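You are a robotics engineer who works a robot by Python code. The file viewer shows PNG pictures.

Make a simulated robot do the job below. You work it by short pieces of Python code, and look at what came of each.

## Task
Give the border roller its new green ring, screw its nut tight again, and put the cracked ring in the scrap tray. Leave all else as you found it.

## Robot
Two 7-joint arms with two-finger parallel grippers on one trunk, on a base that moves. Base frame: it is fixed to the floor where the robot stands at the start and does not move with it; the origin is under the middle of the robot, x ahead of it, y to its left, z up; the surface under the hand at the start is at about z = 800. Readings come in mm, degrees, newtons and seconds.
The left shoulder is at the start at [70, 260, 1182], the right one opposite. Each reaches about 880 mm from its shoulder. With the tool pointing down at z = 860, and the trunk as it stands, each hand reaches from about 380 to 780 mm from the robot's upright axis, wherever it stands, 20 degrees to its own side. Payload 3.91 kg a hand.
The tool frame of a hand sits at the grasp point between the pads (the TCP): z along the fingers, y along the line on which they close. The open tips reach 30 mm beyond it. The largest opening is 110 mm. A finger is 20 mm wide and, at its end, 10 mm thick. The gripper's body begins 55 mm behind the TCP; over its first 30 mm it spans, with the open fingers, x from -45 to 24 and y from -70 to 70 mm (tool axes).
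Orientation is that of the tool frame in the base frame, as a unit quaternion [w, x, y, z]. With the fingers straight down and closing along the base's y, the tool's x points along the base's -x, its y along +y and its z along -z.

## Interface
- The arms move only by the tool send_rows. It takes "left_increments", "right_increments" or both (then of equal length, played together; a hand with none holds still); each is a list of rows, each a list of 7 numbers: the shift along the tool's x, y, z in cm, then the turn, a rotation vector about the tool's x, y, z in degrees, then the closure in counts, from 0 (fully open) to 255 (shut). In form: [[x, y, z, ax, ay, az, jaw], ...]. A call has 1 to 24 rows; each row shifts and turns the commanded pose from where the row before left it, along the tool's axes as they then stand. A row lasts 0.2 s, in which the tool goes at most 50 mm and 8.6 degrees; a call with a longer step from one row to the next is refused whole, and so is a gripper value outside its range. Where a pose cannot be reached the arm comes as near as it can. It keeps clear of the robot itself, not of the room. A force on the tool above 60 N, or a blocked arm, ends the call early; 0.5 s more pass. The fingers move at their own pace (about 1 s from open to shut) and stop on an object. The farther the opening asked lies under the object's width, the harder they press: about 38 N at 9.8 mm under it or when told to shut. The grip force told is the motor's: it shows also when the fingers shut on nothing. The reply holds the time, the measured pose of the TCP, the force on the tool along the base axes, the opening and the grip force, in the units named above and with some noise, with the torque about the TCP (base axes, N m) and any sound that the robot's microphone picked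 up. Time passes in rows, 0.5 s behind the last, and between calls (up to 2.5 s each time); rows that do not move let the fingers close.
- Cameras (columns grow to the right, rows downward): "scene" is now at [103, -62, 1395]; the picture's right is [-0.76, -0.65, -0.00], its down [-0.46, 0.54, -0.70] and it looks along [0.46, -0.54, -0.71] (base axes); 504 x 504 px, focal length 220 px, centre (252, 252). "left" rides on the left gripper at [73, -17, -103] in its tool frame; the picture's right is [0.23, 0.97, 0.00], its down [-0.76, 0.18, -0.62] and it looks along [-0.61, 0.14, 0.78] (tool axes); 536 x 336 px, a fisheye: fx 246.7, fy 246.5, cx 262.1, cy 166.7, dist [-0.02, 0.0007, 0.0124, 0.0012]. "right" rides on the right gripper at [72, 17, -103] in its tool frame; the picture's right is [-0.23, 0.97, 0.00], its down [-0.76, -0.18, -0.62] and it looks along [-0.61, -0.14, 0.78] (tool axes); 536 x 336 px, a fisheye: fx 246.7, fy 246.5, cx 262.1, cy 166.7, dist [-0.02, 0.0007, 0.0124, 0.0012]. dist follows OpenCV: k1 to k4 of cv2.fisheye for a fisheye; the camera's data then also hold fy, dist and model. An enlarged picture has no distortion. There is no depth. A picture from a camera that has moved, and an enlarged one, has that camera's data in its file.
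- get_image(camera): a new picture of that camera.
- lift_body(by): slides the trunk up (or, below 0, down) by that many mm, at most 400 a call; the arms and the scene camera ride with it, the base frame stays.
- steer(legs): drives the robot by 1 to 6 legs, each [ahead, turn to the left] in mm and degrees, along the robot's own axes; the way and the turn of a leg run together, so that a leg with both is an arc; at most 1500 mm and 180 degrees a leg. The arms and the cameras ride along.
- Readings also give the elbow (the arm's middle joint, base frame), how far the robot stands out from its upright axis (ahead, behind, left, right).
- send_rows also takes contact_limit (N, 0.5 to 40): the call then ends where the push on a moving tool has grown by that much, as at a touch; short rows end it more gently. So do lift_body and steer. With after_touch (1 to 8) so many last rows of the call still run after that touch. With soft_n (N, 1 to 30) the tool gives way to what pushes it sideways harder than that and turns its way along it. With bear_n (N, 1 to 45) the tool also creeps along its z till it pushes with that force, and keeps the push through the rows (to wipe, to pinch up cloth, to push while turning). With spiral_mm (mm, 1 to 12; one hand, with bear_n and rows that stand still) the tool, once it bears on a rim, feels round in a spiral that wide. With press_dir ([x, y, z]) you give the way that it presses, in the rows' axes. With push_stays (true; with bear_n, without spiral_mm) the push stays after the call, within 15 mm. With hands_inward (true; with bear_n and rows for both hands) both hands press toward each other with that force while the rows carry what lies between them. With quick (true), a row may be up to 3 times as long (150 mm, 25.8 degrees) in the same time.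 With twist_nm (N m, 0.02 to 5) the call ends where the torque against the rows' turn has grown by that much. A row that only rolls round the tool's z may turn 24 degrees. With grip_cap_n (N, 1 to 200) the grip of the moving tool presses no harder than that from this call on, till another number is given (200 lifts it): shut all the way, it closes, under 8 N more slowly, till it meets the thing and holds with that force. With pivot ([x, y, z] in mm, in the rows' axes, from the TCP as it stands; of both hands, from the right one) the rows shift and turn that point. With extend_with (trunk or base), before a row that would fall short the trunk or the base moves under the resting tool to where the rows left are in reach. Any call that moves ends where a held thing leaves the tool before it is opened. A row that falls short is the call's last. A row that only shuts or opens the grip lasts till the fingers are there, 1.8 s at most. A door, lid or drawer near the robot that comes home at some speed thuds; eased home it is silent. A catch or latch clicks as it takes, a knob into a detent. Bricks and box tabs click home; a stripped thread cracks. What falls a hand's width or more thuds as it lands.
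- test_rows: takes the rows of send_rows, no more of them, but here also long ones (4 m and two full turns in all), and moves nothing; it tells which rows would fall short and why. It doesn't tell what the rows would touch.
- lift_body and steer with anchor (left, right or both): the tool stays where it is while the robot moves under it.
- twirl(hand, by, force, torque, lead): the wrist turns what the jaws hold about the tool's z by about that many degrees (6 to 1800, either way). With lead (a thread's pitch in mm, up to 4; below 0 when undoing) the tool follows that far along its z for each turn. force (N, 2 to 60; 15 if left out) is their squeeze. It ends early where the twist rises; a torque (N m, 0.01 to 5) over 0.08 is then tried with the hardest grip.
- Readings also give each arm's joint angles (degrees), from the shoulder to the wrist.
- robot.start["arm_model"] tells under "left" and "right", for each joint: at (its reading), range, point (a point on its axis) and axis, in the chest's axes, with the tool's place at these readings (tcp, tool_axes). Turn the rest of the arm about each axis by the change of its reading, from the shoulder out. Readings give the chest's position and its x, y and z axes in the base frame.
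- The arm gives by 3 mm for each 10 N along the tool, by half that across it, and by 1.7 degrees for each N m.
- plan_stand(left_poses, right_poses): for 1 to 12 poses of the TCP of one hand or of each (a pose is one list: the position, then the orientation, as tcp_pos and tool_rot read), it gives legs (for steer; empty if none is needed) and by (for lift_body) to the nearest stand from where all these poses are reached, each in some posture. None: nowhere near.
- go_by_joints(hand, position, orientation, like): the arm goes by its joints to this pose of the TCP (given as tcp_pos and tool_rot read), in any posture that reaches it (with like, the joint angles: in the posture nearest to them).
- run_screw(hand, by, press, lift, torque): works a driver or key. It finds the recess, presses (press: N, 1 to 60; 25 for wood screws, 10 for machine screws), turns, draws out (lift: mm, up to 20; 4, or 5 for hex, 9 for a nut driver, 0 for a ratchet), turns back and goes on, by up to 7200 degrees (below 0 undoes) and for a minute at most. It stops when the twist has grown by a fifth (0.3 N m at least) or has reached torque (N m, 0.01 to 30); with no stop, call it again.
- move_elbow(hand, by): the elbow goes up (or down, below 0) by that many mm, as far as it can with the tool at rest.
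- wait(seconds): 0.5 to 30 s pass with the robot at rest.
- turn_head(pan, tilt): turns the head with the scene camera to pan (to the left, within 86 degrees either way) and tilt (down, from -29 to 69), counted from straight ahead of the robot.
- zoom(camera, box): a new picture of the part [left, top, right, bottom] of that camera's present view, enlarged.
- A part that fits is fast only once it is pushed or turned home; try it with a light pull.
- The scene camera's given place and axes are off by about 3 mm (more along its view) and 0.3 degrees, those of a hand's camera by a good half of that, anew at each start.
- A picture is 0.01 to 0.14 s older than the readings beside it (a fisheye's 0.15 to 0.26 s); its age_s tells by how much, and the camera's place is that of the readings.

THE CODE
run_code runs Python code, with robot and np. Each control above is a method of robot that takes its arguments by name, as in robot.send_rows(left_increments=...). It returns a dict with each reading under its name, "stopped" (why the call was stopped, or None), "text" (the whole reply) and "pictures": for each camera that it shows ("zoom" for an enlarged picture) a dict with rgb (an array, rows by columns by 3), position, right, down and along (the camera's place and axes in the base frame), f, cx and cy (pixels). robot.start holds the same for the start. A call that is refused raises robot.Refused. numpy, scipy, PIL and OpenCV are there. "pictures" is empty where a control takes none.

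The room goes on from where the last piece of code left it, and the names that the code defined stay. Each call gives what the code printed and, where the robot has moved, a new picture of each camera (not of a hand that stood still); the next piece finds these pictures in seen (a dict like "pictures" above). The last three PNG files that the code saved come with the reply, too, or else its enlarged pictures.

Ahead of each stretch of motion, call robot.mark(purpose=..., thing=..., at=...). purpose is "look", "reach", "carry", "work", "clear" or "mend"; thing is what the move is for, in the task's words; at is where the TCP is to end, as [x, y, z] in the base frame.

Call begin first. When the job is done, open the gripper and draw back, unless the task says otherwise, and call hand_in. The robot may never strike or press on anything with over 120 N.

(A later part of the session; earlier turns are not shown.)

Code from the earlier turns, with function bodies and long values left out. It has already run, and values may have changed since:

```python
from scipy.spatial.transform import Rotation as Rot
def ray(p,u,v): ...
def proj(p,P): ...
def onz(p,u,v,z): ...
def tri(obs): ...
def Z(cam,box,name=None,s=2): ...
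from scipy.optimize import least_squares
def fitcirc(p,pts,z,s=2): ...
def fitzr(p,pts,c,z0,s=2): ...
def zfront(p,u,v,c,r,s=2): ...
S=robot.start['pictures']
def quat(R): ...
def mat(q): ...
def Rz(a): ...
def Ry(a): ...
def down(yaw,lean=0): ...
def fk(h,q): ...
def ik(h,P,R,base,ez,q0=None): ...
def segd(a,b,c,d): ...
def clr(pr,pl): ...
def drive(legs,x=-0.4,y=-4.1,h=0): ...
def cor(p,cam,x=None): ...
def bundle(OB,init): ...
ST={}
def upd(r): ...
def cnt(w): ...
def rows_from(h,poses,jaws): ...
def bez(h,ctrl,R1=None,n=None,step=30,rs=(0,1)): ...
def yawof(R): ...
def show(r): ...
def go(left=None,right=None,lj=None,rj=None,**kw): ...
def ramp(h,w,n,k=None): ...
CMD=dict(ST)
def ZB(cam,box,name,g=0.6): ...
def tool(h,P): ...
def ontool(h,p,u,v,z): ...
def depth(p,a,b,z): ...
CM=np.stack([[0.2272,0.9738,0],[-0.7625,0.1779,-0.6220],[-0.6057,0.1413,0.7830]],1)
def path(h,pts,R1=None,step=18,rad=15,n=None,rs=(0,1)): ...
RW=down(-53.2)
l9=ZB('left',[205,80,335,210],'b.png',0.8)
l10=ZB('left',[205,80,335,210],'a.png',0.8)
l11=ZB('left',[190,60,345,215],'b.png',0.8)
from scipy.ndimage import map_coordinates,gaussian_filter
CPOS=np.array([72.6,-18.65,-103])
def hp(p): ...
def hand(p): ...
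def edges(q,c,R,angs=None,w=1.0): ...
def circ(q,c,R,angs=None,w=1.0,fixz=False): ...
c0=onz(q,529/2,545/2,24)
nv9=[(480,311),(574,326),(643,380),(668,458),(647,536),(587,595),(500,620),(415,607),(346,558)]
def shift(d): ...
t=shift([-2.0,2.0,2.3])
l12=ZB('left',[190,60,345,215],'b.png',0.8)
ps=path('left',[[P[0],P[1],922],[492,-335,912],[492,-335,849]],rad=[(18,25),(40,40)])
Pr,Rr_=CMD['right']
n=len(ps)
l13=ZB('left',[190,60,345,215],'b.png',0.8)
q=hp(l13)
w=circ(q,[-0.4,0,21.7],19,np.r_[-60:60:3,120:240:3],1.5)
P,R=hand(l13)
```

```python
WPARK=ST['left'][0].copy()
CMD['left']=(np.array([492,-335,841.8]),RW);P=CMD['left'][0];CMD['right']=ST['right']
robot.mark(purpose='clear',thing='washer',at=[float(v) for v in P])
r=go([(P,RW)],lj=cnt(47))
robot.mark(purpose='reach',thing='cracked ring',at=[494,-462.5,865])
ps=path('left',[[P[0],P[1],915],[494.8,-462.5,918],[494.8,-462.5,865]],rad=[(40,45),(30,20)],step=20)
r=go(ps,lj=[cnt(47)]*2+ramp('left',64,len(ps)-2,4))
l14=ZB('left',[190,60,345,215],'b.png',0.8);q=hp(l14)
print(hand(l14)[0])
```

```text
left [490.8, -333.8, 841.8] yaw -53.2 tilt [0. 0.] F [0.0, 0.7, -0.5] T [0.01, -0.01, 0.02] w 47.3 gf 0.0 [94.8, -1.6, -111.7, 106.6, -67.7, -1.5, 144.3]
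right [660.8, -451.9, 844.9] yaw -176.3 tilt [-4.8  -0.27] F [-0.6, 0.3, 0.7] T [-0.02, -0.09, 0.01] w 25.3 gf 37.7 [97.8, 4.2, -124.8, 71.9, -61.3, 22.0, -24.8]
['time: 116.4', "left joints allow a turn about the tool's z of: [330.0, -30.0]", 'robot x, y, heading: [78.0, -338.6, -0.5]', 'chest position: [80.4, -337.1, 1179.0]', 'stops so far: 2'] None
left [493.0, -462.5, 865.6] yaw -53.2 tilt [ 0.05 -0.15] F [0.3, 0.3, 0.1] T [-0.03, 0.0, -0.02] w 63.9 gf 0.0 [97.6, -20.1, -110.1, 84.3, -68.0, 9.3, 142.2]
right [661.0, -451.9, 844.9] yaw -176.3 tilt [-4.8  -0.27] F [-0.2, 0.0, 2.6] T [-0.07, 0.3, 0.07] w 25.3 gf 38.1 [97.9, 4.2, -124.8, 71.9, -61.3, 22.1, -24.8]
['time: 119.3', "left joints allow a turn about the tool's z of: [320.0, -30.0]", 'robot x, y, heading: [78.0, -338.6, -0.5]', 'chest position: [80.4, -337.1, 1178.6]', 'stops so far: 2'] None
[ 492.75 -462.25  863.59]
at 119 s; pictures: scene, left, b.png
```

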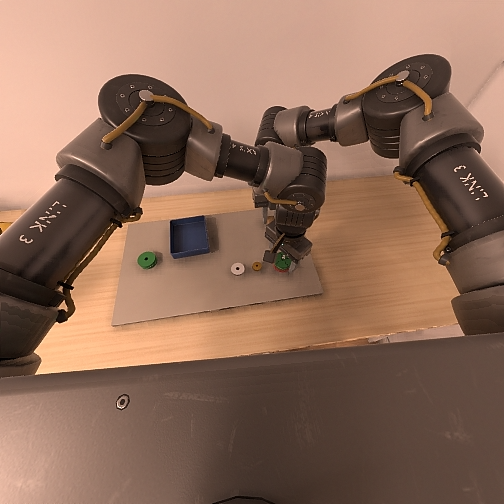

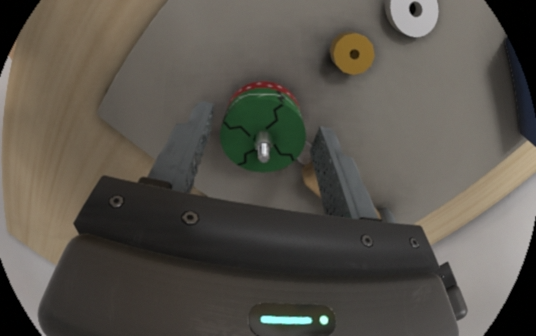

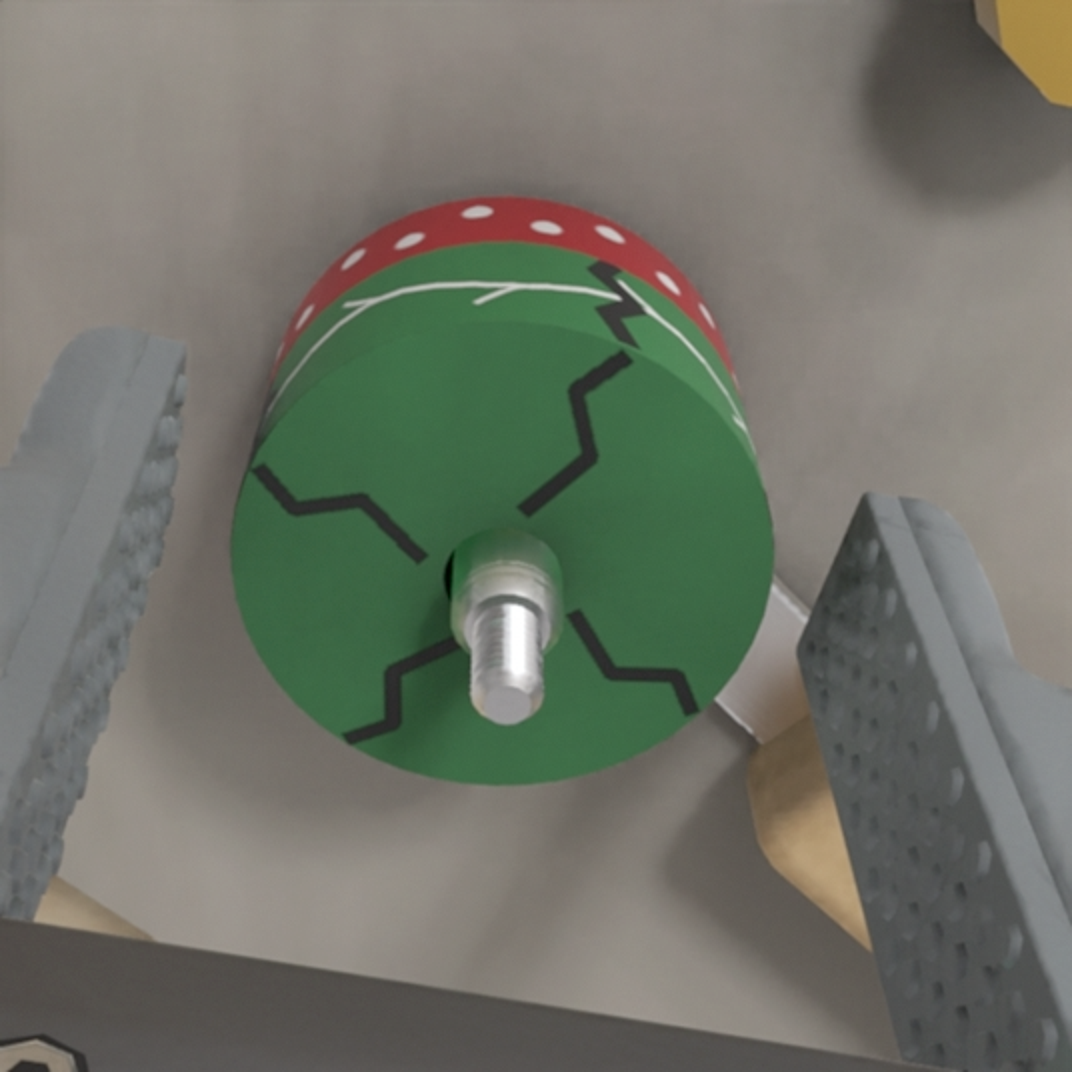

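```python
q=hp(l14);c0=onz(q,502/2,578/2,18);g=circ(q,c0,25,np.r_[65:265:3],1.5);print(c0,g,'axle',onz(q,508/2,705/2,g[0][2]-20))
assert np.abs(g[0][:2]).max()<2 and 14<g[0][2]<22
t=shift([g[0][0]*0.7,g[0][1]*0.5,0])
r=go([t],lj=cnt(57))
r=go([t],lj=255,grip_cap_n=15)
l15=ZB('left',[190,60,345,215],'b.png',0.8);q=hp(l15)
g=circ(q,[0,0,g[0][2]],25,np.r_[120:240:3],1.5);print(g,hand(l15)[0])
GGRIP=ST['left'][0].copy();GCMD=CMD['left'][0].copy()
P=CMD['left'][0]
ps=path('left',[[P[0],P[1],935],[610.7,-193.7,925],[610.7,-193.7,857]],rad=[(26,40),(45,45)],n=24)
print([p[0].round().tolist() for p in ps[:8]])
print(robot.test_rows(left_increments=rows_from('left',ps,[255]*24))['text'])
```

```text
[-1.16 -0.81 18.  ] (array([-1.05, -0.77, 17.75]), 25.0, 0.04, 67) axle [-0.64 -0.5  -2.25]
left [493.1, -462.7, 865.6] yaw -53.2 tilt [ 0.05 -0.15] F [1.0, 0.7, 0.0] T [-0.03, 0.03, 0.02] w 57.1 gf 0.0 [97.6, -20.1, -110.1, 84.2, -67.9, 9.3, 142.2]
right [661.0, -451.9, 844.9] yaw -176.3 tilt [-4.8  -0.27] F [0.1, 0.4, 0.8] T [-0.01, -0.1, 0.02] w 25.3 gf 38.0 [97.9, 4.2, -124.8, 71.9, -61.3, 22.1, -24.8]
['time: 119.9', "left joints allow a turn about the tool's z of: [320.0, -30.0]", 'robot x, y, heading: [78.0, -338.6, -0.5]', 'chest position: [80.4, -337.2, 1178.5]', 'stops so far: 2'] None
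left [491.8, -461.1, 865.5] yaw -53.2 tilt [ 0.05 -0.15] F [0.0, -0.9, 0.0] T [0.04, -0.03, 0.04] w 49.2 gf 13.7 [97.6, -20.0, -110.1, 84.3, -67.9, 9.2, 142.2]
right [661.0, -451.9, 844.9] yaw -176.2 tilt [-4.92 -0.16] F [0.8, 0.1, 0.8] T [-0.04, -0.08, 0.01] w 25.3 gf 37.6 [97.9, 4.1, -124.8, 71.9, -61.3, 22.1, -24.8]
['time: 120.9', "left joints allow a turn about the tool's z of: [320.0, -30.0]", 'robot x, y, heading: [78.0, -338.6, -0.5]', 'chest position: [79.3, -337.4, 1177.8]', 'stops so far: 2'] None
(array([-1.28, -0.04, 16.94]), 25.0, 0.025, 40) [ 493.29 -461.73  863.41]
[[495.0, -463.0, 871.0], [495.0, -463.0, 881.0], [495.0, -463.0, 892.0], [495.0, -463.0, 906.0], [496.0, -461.0, 921.0], [502.0, -448.0, 931.0], [509.0, -431.0, 934.0], [517.0, -412.0, 933.0]]
every row is in reach
at 121 s; pictures: scene, left, b.png
```

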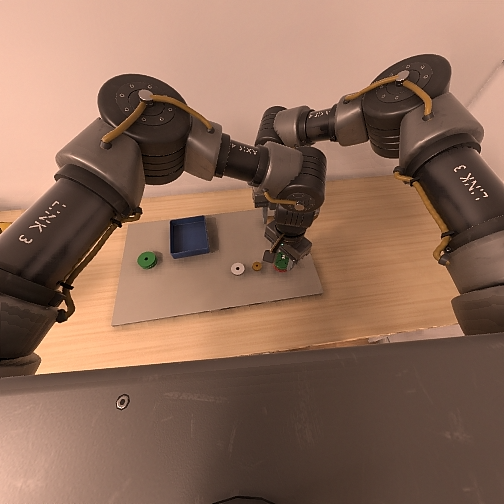

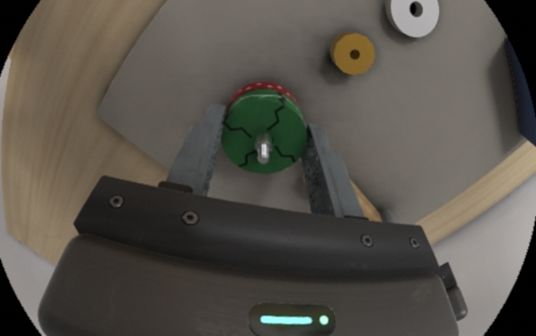

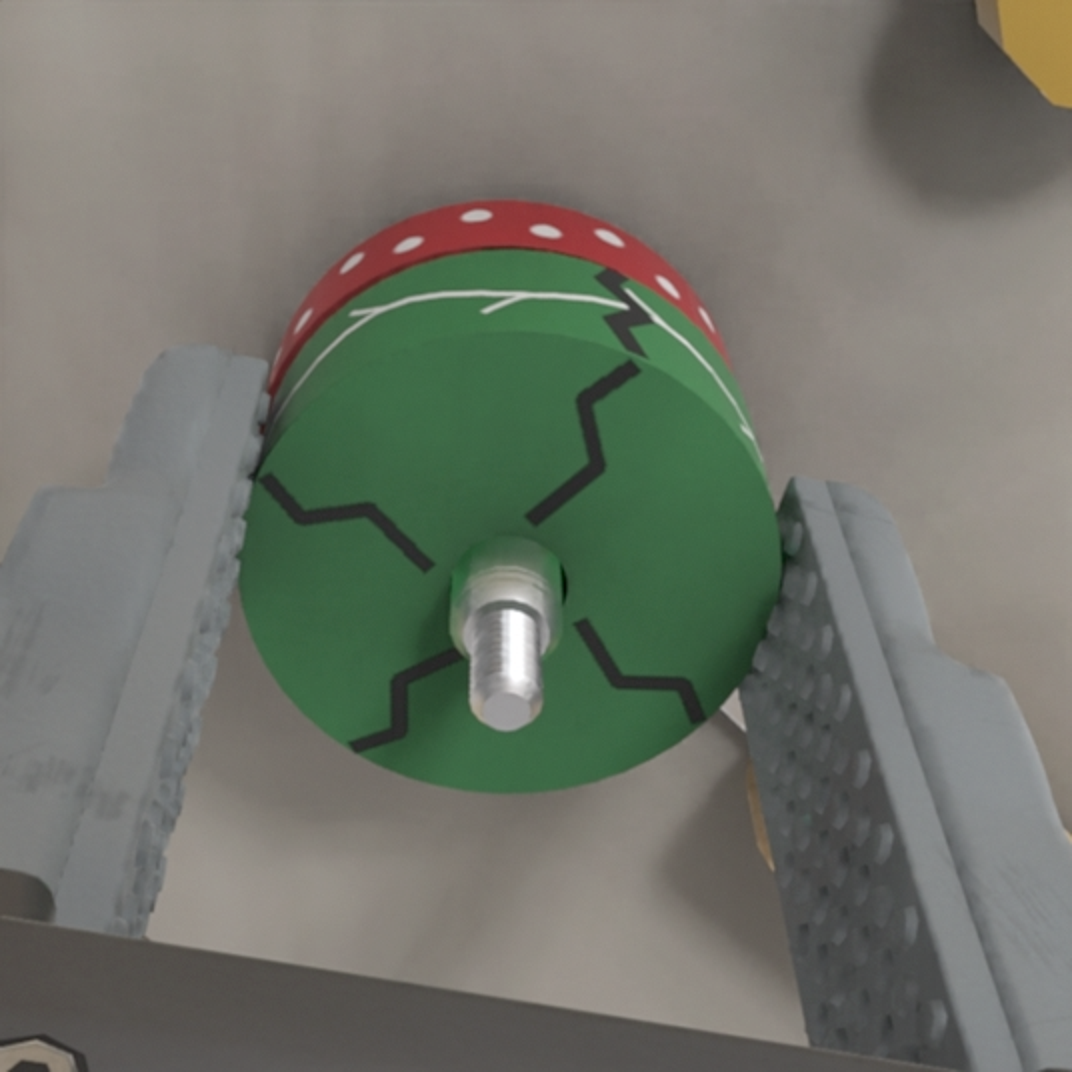

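```python
robot.mark(purpose='carry',thing='cracked ring',at=[610.7,-193.7,850])
P=CMD['left'][0]
r=go([(P+[0,0,d],RW) for d in (3,8,15,24,36,50)])
l16=ZB('left',[190,40,345,195],'b.png',0.8)
s16=ZB('scene',[262,232,306,276],'a.png',0.8)
print(hand(l16)[0])
```

```text
left [493.2, -463.5, 915.1] yaw -53.2 tilt [ 0.05 -0.15] F [0.5, -1.0, 0.3] T [0.02, 0.01, -0.01] w 49.2 gf 13.0 [102.7, -19.1, -105.2, 85.8, -71.5, 13.3, 142.8]
right [660.9, -452.0, 844.9] yaw -176.3 tilt [-4.8  -0.27] F [-0.6, 0.1, -0.3] T [-0.03, 0.03, 0.04] w 25.3 gf 38.0 [97.9, 4.2, -124.7, 72.0, -61.3, 22.0, -24.8]
['time: 122.6', "left joints allow a turn about the tool's z of: [100.0, -30.0]", 'robot x, y, heading: [78.0, -338.6, -0.5]', 'chest position: [79.3, -337.5, 1177.8]', 'stops so far: 2'] None
[ 495.03 -463.78  915.6 ]
at 123 s; pictures: scene, left, b.png, a.png
```

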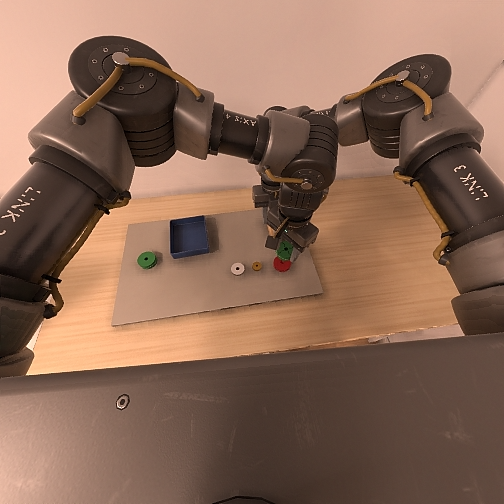

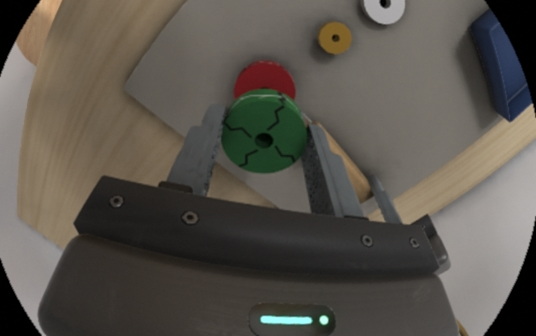

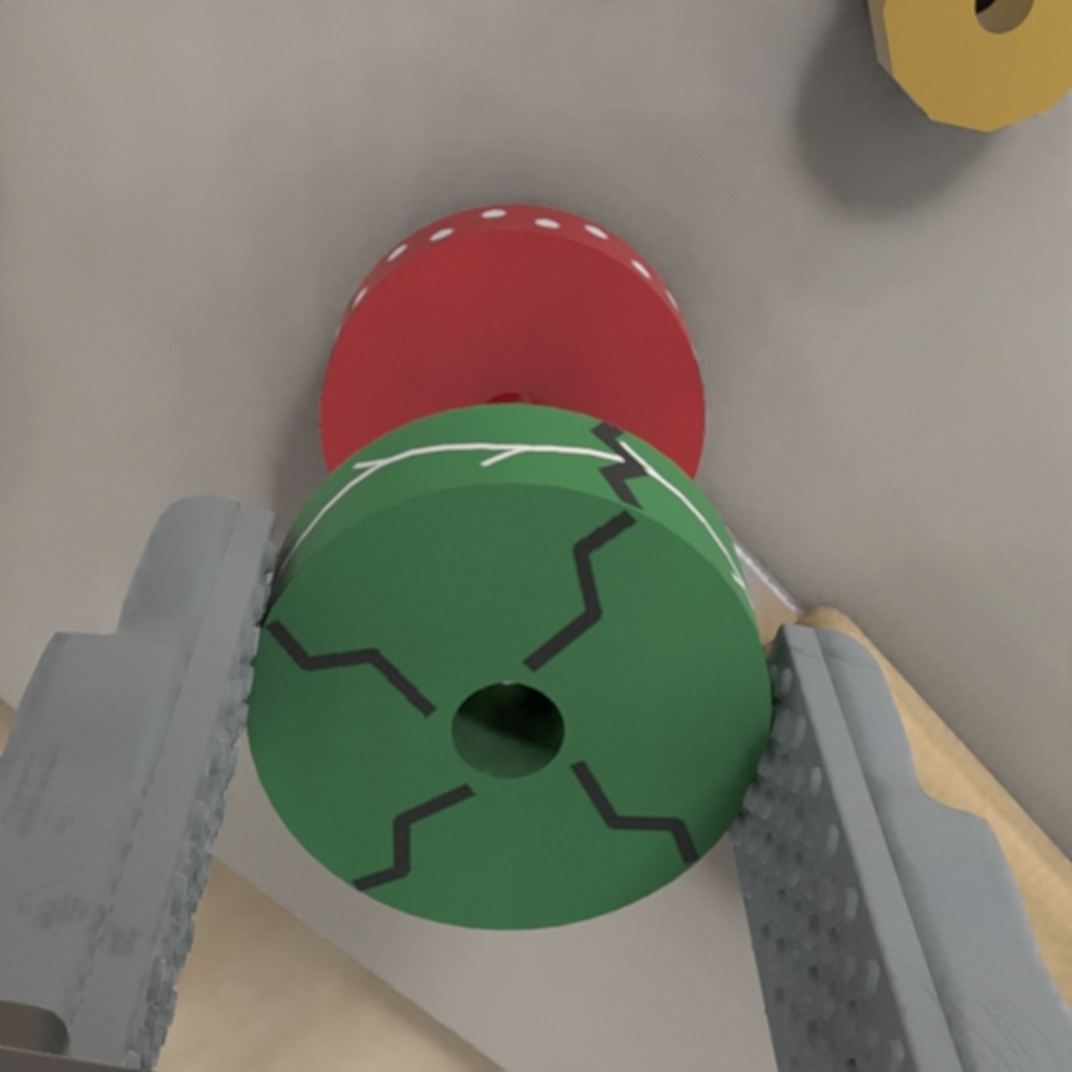

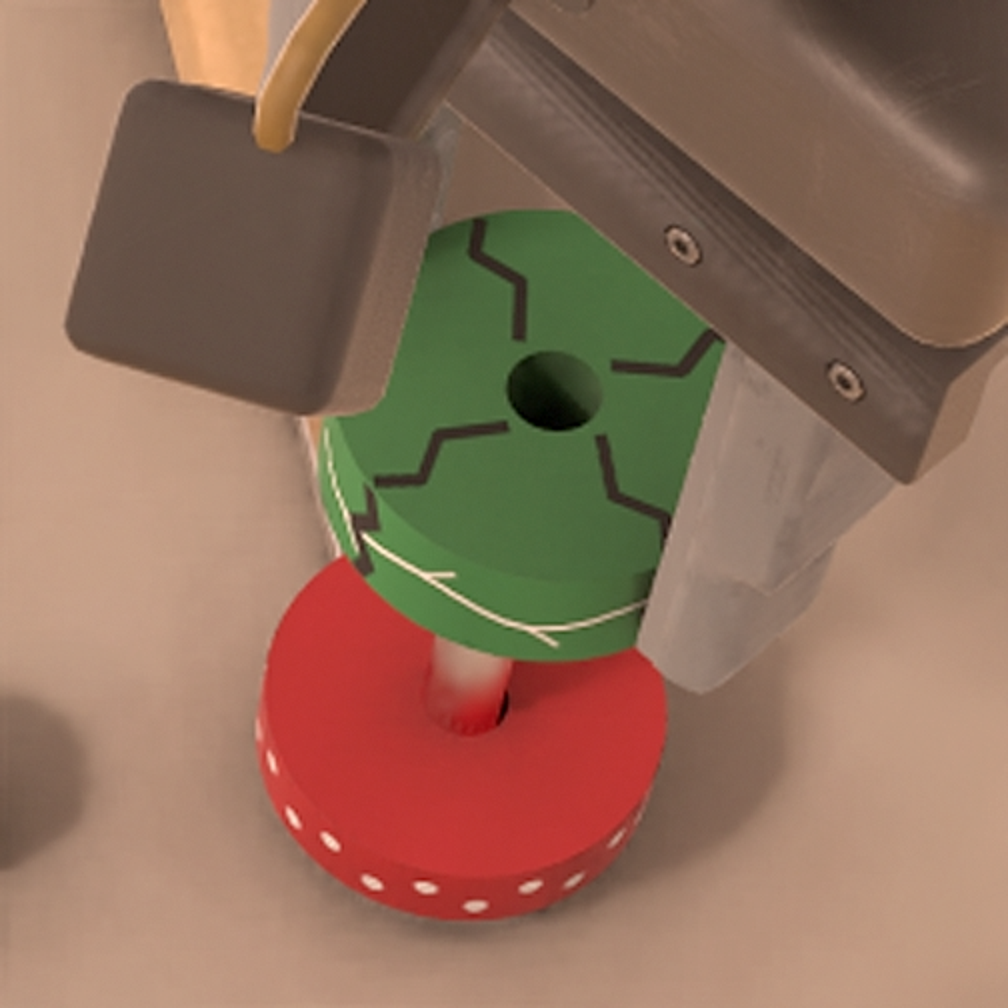

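```python
ps=path('left',[[610.7,-193.7,918],[610.7,-193.7,858]],rad=[(45,45)],step=26)
r=go(ps)
P=CMD['left'][0]
r=go([(P+[0,0,-d],RW) for d in (3,5,6.5,8,9.5,11,12.5,14)],contact_limit=2.5)
l17=ZB('left',[150,30,390,220],'b.png',0.7)
s17=ZB('scene',[130,195,225,290],'a.png',0.8)
s17b=ZB('scene',[270,244,298,272],'c.png',1.0)
print(hand(l17)[0])
```

```text
left [610.6, -192.1, 857.2] yaw -53.2 tilt [ 0.05 -0.15] F [0.3, 0.2, -0.7] T [-0.01, 0.01, -0.01] w 49.2 gf 12.9 [98.6, 17.3, -116.6, 96.0, -65.2, 5.7, 115.3]
right [661.0, -451.8, 844.9] yaw -176.3 tilt [-4.8  -0.27] F [-0.8, 0.0, 0.4] T [-0.02, -0.16, 0.02] w 25.3 gf 37.8 [97.9, 4.2, -124.7, 72.0, -61.3, 22.1, -24.8]
['time: 125.6', "left joints allow a turn about the tool's z of: [300.0, -60.0]", 'robot x, y, heading: [78.0, -338.6, -0.5]', 'chest position: [79.4, -337.3, 1177.8]', 'stops so far: 2'] None
left [609.7, -193.1, 851.8] yaw -53.2 tilt [ 0.05 -0.15] F [-0.7, 0.1, 1.7] T [-0.04, -0.05, 0.04] w 49.2 gf 13.1 [97.8, 17.3, -116.8, 95.7, -64.9, 5.0, 115.1]
right [660.8, -451.9, 844.9] yaw -176.2 tilt [-4.8  -0.27] F [0.1, 1.4, -0.2] T [0.03, -0.15, -0.02] w 25.3 gf 38.1 [97.9, 4.2, -124.7, 71.9, -61.3, 22.1, -24.8]
['time: 127.1', "left joints allow a turn about the tool's z of: [300.0, -60.0]", 'robot x, y, heading: [78.0, -338.6, -0.5]', 'chest position: [79.2, -337.3, 1177.7]', 'stops so far: 2', "stopped in row 5 (left hand): the force on the tool changed by as much as was asked; the commanded pose now lies on the row's line, as far along as the tool got"] stopped in row 5 (left hand): the force on the tool changed by as much as was asked; the commanded pose now lies on the row's line, as far along as the tool got
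[ 610.76 -192.86  850.73]
at 127 s; pictures: scene, left, b.png, a.png, c.png
```

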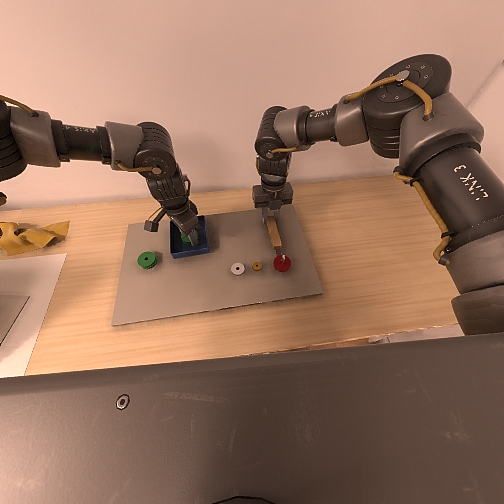

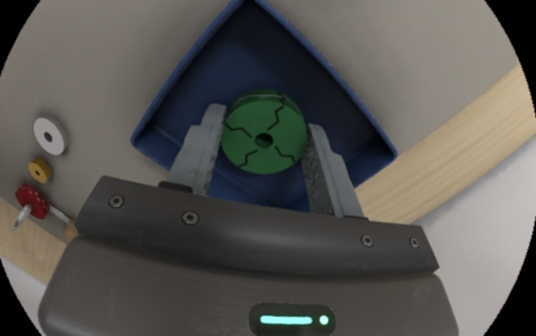

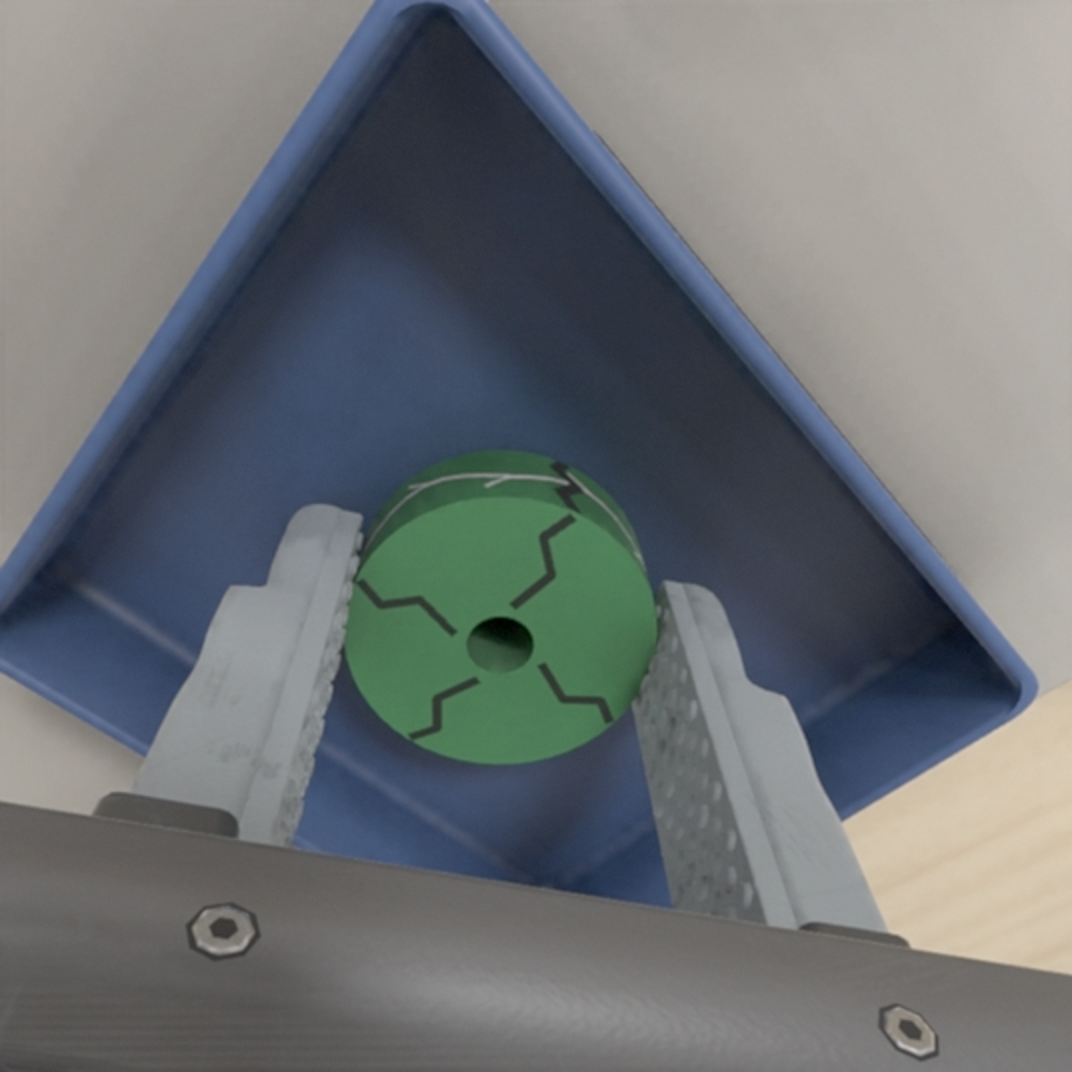

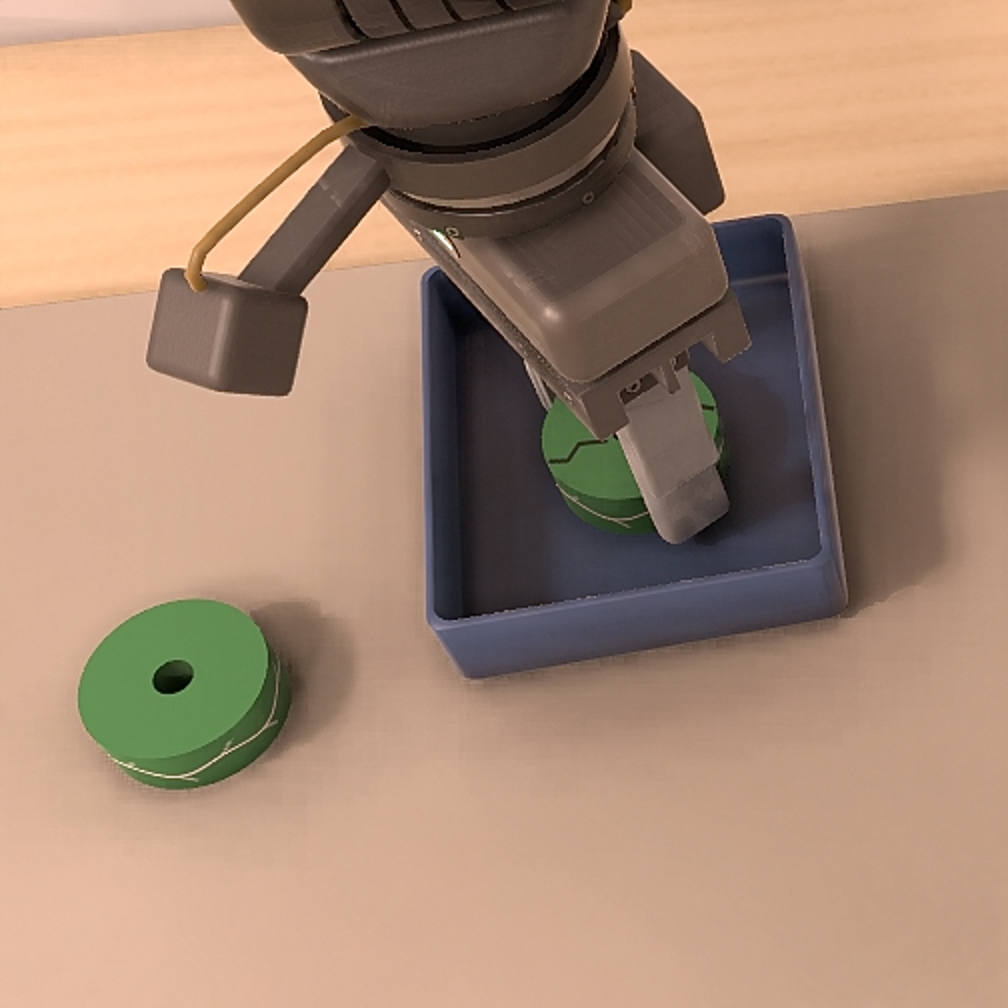

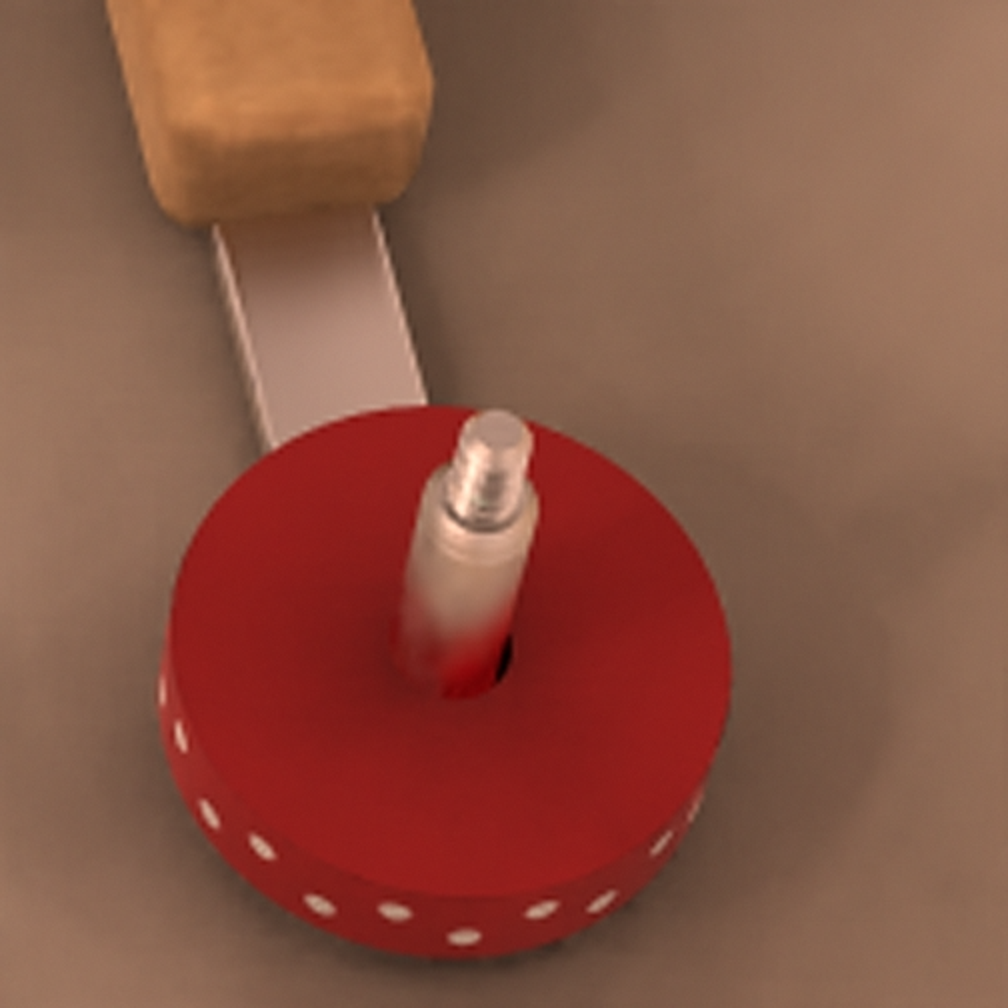

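```python
CMD['left']=(np.array([610.7,-193.7,851.8]),RW);P=CMD['left'][0];CMD['right']=ST['right']
robot.mark(purpose='clear',thing='cracked ring',at=[float(v) for v in P])
r=go([(P,RW)],lj=cnt(59))
robot.mark(purpose='reach',thing='new green ring',at=[541.5,-74.5,847.5])
ps=path('left',[[P[0],P[1],905],[542,-75,900],[542,-75,848]],rad=[(30,30),(25,25)],step=20)
r=go(ps,lj=[cnt(59)]*4+ramp('left',68,len(ps)-4,3))
l18=ZB('left',[190,60,345,215],'b.png',0.8);q=hp(l18)
print(hand(l18)[0])
```

```text
left [610.3, -191.4, 851.7] yaw -53.2 tilt [ 0.05 -0.15] F [-0.5, 0.1, 0.6] T [0.02, -0.02, -0.02] w 59.0 gf 0.0 [97.8, 17.4, -116.9, 95.7, -64.8, 5.0, 115.0]
right [660.8, -451.9, 844.9] yaw -176.3 tilt [-4.8  -0.27] F [0.0, 0.3, -0.3] T [-0.02, 0.06, 0.03] w 25.3 gf 37.8 [97.9, 4.2, -124.7, 72.0, -61.3, 22.0, -24.8]
['time: 127.6', "left joints allow a turn about the tool's z of: [300.0, -60.0]", 'robot x, y, heading: [78.0, -338.6, -0.5]', 'chest position: [79.2, -337.2, 1177.7]', 'stops so far: 2'] None
left [540.0, -73.5, 844.5] yaw -53.1 tilt [-0.1  -0.21] F [-0.3, 0.4, 0.5] T [0.0, 0.0, -0.01] w 68.3 gf 0.0 [98.4, 37.5, -118.7, 115.5, -65.7, -3.7, 112.8]
right [661.0, -451.7, 844.9] yaw -176.3 tilt [-4.8  -0.27] F [-0.3, 0.3, -0.1] T [0.0, -0.1, -0.02] w 25.3 gf 38.2 [97.9, 4.2, -124.7, 71.9, -61.3, 22.1, -24.8]
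['time: 130.5', "left joints allow a turn about the tool's z of: [290.0, -60.0]", 'robot x, y, heading: [78.0, -338.6, -0.5]', 'chest position: [79.2, -337.2, 1177.9]', 'stops so far: 2'] None
[540.51 -74.04 845.56]
at 131 s; pictures: scene, left, b.png
```

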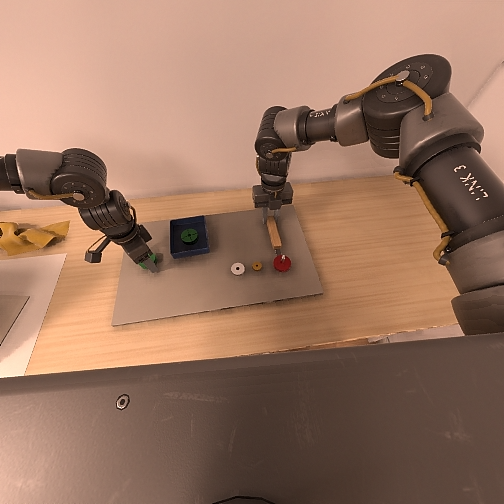

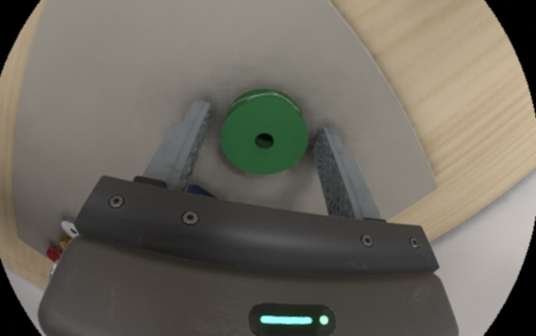

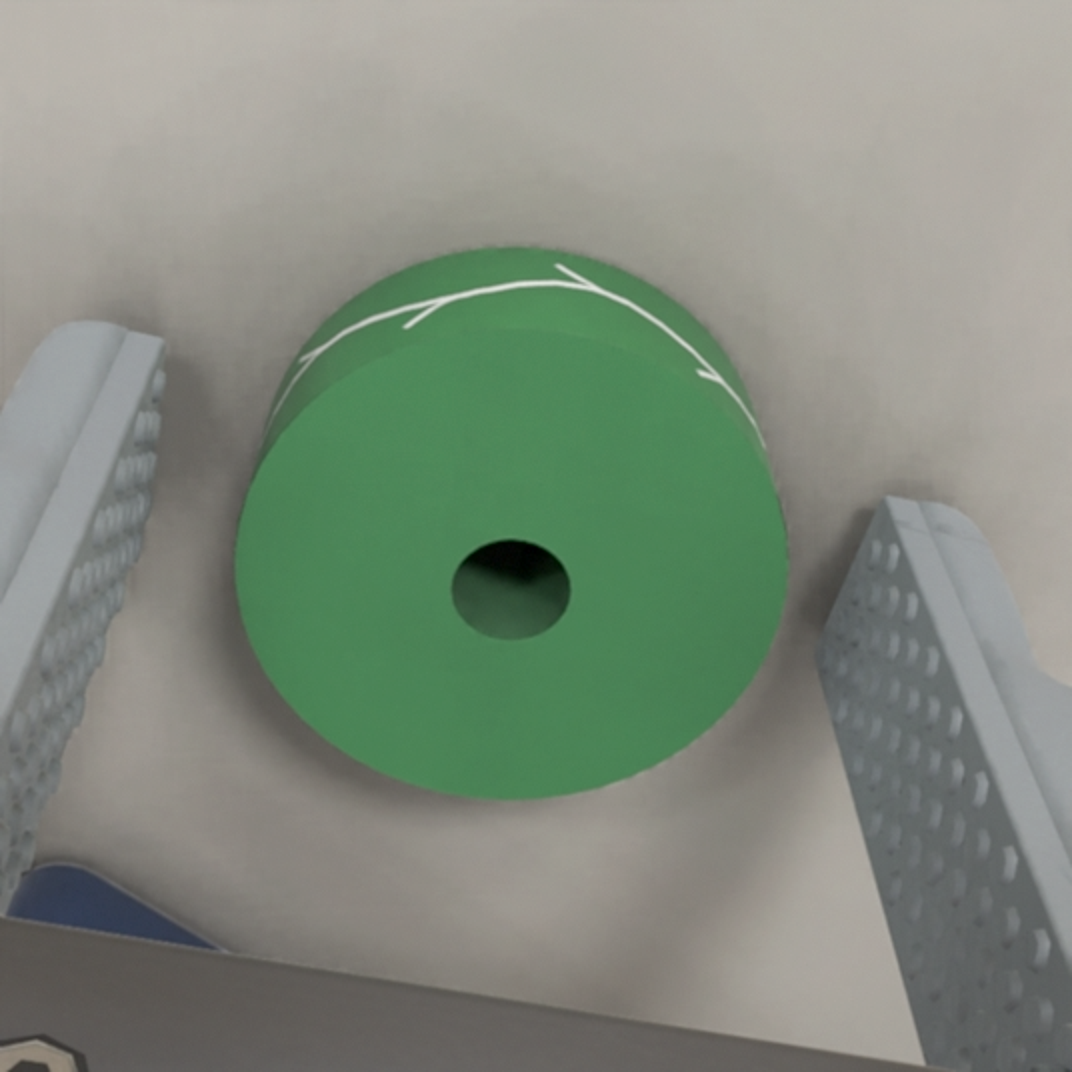

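```python
r=go([CMD['left']],lj=255,grip_cap_n=15)
P=CMD['left'][0]
robot.mark(purpose='carry',thing='new green ring',at=[493,-462.5,865])
ps=path('left',[[P[0],P[1],925],[495,-462.5,928],[495,-462.5,911]],rad=[(45,40),(30,14)],step=28)
Pr,Rr_=CMD['right'];n=len(ps)
r=go(ps,[(Pr+[0,0,-2.5*min(1,(i+1)/3)],Rr_) for i in range(n)])
l19=ZB('left',[190,40,345,195],'b.png',0.8)
s19=ZB('scene',[262,232,306,276],'a.png',0.8)
for l in (l16,l19):
    q=hp(l);g=circ(q,[-1,0,16.5],25,np.r_[120:240:3],1.5)
    c0=onz(q,513/2,428/2,82 if l is l16 else 80)
    rd=circ(q,c0,25,np.r_[-115:-85:2,60:90:2,-85:60:4],2)
    print(hand(l)[0],g,rd)
```

```text
left [540.2, -73.8, 845.0] yaw -53.2 tilt [-0.1 -0.2] F [-1.2, 0.2, 1.5] T [0.02, -0.04, -0.01] w 48.2 gf 13.4 [98.4, 37.5, -118.6, 115.5, -65.8, -3.6, 112.8]
right [660.8, -451.8, 844.9] yaw -176.3 tilt [-4.8  -0.27] F [-1.0, 0.2, -0.1] T [0.02, -0.16, 0.0] w 25.3 gf 37.9 [97.9, 4.2, -124.7, 72.0, -61.3, 22.0, -24.8]
['time: 132.1', "left joints allow a turn about the tool's z of: [290.0, -60.0]", 'robot x, y, heading: [78.0, -338.6, -0.5]', 'chest position: [79.1, -337.2, 1177.9]', 'stops so far: 2'] None
left [492.7, -460.4, 909.6] yaw -53.2 tilt [-0.1 -0.2] F [-0.3, -0.1, -1.5] T [0.01, -0.03, 0.03] w 48.2 gf 12.8 [102.7, -18.9, -106.5, 86.7, -69.8, 13.2, 143.5]
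right [660.7, -451.7, 844.9] yaw -176.3 tilt [-4.8  -0.27] F [2.2, -0.2, 4.3] T [-0.04, -0.02, 0.06] w 25.3 gf 37.7 [97.9, 4.2, -124.7, 72.0, -61.4, 22.0, -24.8]
['time: 136.0', "left joints allow a turn about the tool's z of: [100.0, -30.0]", "right joints allow a turn about the tool's z of: [210.0, -160.0]", 'robot x, y, heading: [78.0, -338.6, -0.5]', 'chest position: [79.1, -337.4, 1177.4]', 'stops so far: 2'] None
[ 495.03 -463.78  915.6 ] (array([-1.17, -0.09, 16.91]), 25.0, 0.026, 40) (array([ 2.83, -0.04, 84.8 ]), 25.0, 0.159, 51)
[ 493.17 -459.29  909.47] (array([-0.34, -0.06, 14.82]), 25.0, 0.019, 40) (array([ 3.05, -0.64, 75.14]), 25.0, 0.314, 45)
at 136 s; pictures: scene, left, b.png, a.png
```

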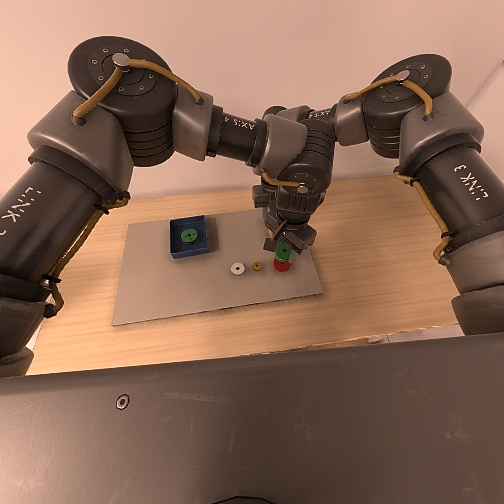

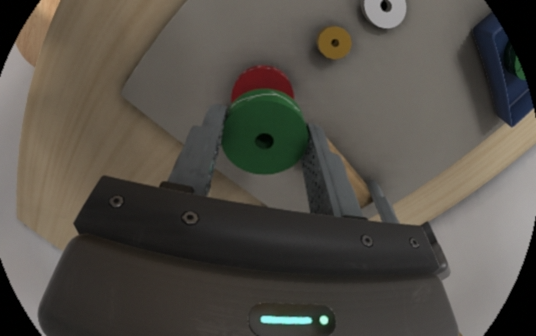

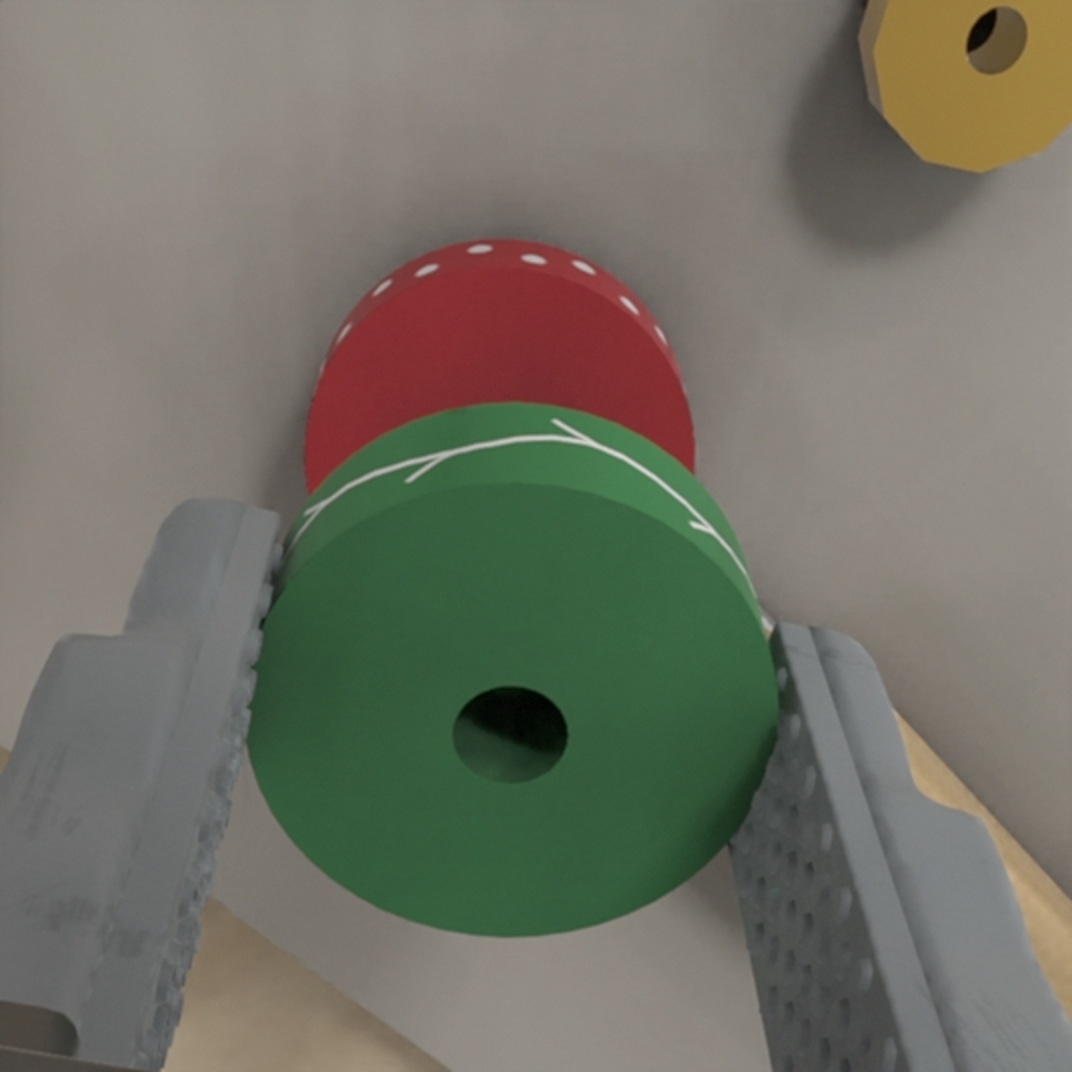

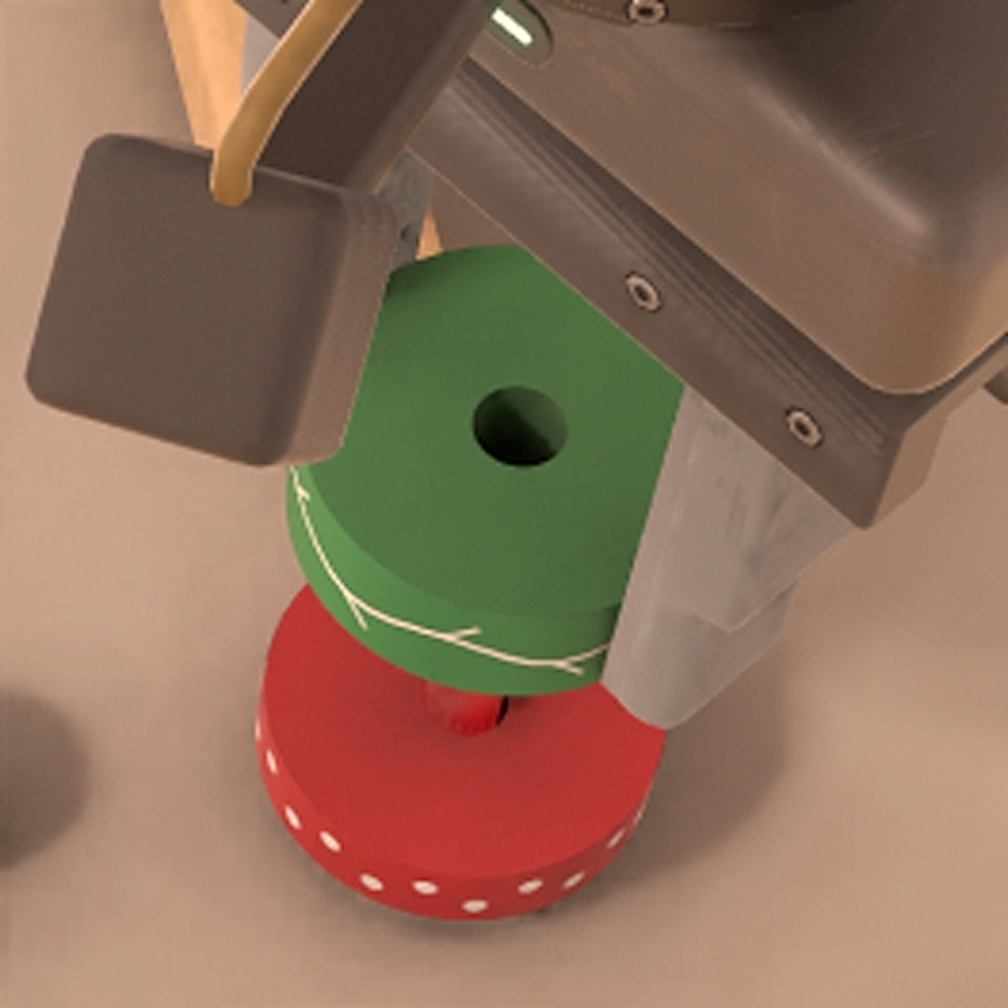

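```python
def cylfit(q,top,bot,R,h,x0):
    def f(x):
        a=[np.linalg.norm(onz(q,u/2,v/2,x[2])[:2]-x[:2])-R for u,v in top]
        return a+[np.linalg.norm(onz(q,u/2,v/2,x[2]+h)[:2]-x[:2])-R for u,v in bot]
    s=least_squares(f,x0,loss='cauchy',f_scale=0.15);return s.x,np.median(np.abs(s.fun)).round(2)
def redfit(l,top,bot):
    q=hp(l);c,_=cylfit(q,top,bot,25,12,[0,0,80])
    T=edges(q,c,25,np.r_[-112:-95:2,67:85:2],0.8)*2;B=edges(q,c+[0,0,12],25,np.r_[-75:48:3],0.8)*2
    return c,cylfit(q,T,B,25,12,c)
print(redfit(l16,[(319,410),(705,410),(326,470),(697,475),(512,231)],[(512,204)]))
print(redfit(l19,[(304,452),(694,450),(308,490),(500,267)],[(500,239)]))
for s,uv,zt in [(s16,(554,391),None),(s19,(519.5,425.5),None)]:
    p=cor(s,'scene');rd=circ(p,onz(p,466/2,701/2,828.4),25,np.r_[75:100:3,235:275:3,120:230:6],1,True)
    print(rd,[ (dz,(onz(p,uv[0]/2,uv[1]/2,828.4+dz)-rd[0])[:2]) for dz in (62,64,66,68)])
print(RW[:2,:2])
```

```text
(array([ 1.57,  0.18, 83.9 ]), (array([ 1.4 ,  0.3 , 84.67]), np.float64(0.04)))
(array([-1.7 , -0.8 , 79.61]), (array([-1.56, -0.76, 79.01]), np.float64(0.04)))
(array([ 492.48, -462.2 ,  828.4 ]), 24.98, 0.05, 38) [(62, array([ 5.27, -3.68])), (64, array([ 4.03, -3.18])), (66, array([ 2.78, -2.68])), (68, array([ 1.54, -2.19]))]
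(array([ 492.2 , -461.99,  828.4 ]), 24.96, 0.105, 38) [(62, array([0.96, 1.07])), (64, array([-0.27,  1.54])), (66, array([-1.49,  2.02])), (68, array([-2.72,  2.5 ]))]
[[-0.6  0.8]
 [ 0.8  0.6]]
at 136 s; pictures: none, as the robot has not moved
```

```python
P=CMD['left'][0]+[0.3,-1.2,0];AX=P[:2].copy()
r=go([(P+[0,0,-d],RW) for d in (3,7,12,16,19,22,26,31,36,40,43,45,47,49,51)],contact_limit=5)
l20=ZB('left',[190,60,345,215],'b.png',0.8)
s20=ZB('scene',[262,232,306,276],'a.png',0.8)
print(hand(l20)[0])
```

```text
left [493.5, -462.4, 863.7] yaw -53.2 tilt [-0.1 -0.2] F [-0.6, -0.6, 0.1] T [0.0, 0.03, 0.0] w 48.2 gf 13.0 [98.1, -20.4, -111.1, 84.0, -66.7, 10.0, 142.4]
right [660.6, -451.7, 844.9] yaw -175.7 tilt [-4.81 -0.18] F [-0.3, 0.1, -0.6] T [0.03, -0.13, -0.03] w 25.3 gf 38.1 [98.0, 4.1, -124.7, 72.1, -61.4, 22.1, -25.1]
['time: 139.7', "left joints allow a turn about the tool's z of: [320.0, -30.0]", 'robot x, y, heading: [78.0, -338.6, -0.5]', 'chest position: [78.5, -337.9, 1177.2]', 'stops so far: 2', "stopped in row 15 (left hand): the force on the tool changed by as much as was asked; the commanded pose now lies on the row's line, as far along as the tool got"] stopped in row 15 (left hand): the force on the tool changed by as much as was asked; the commanded pose now lies on the row's line, as far along as the tool got
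[ 494.5  -462.83  862.3 ]
at 140 s; pictures: scene, left, b.png, a.png
```

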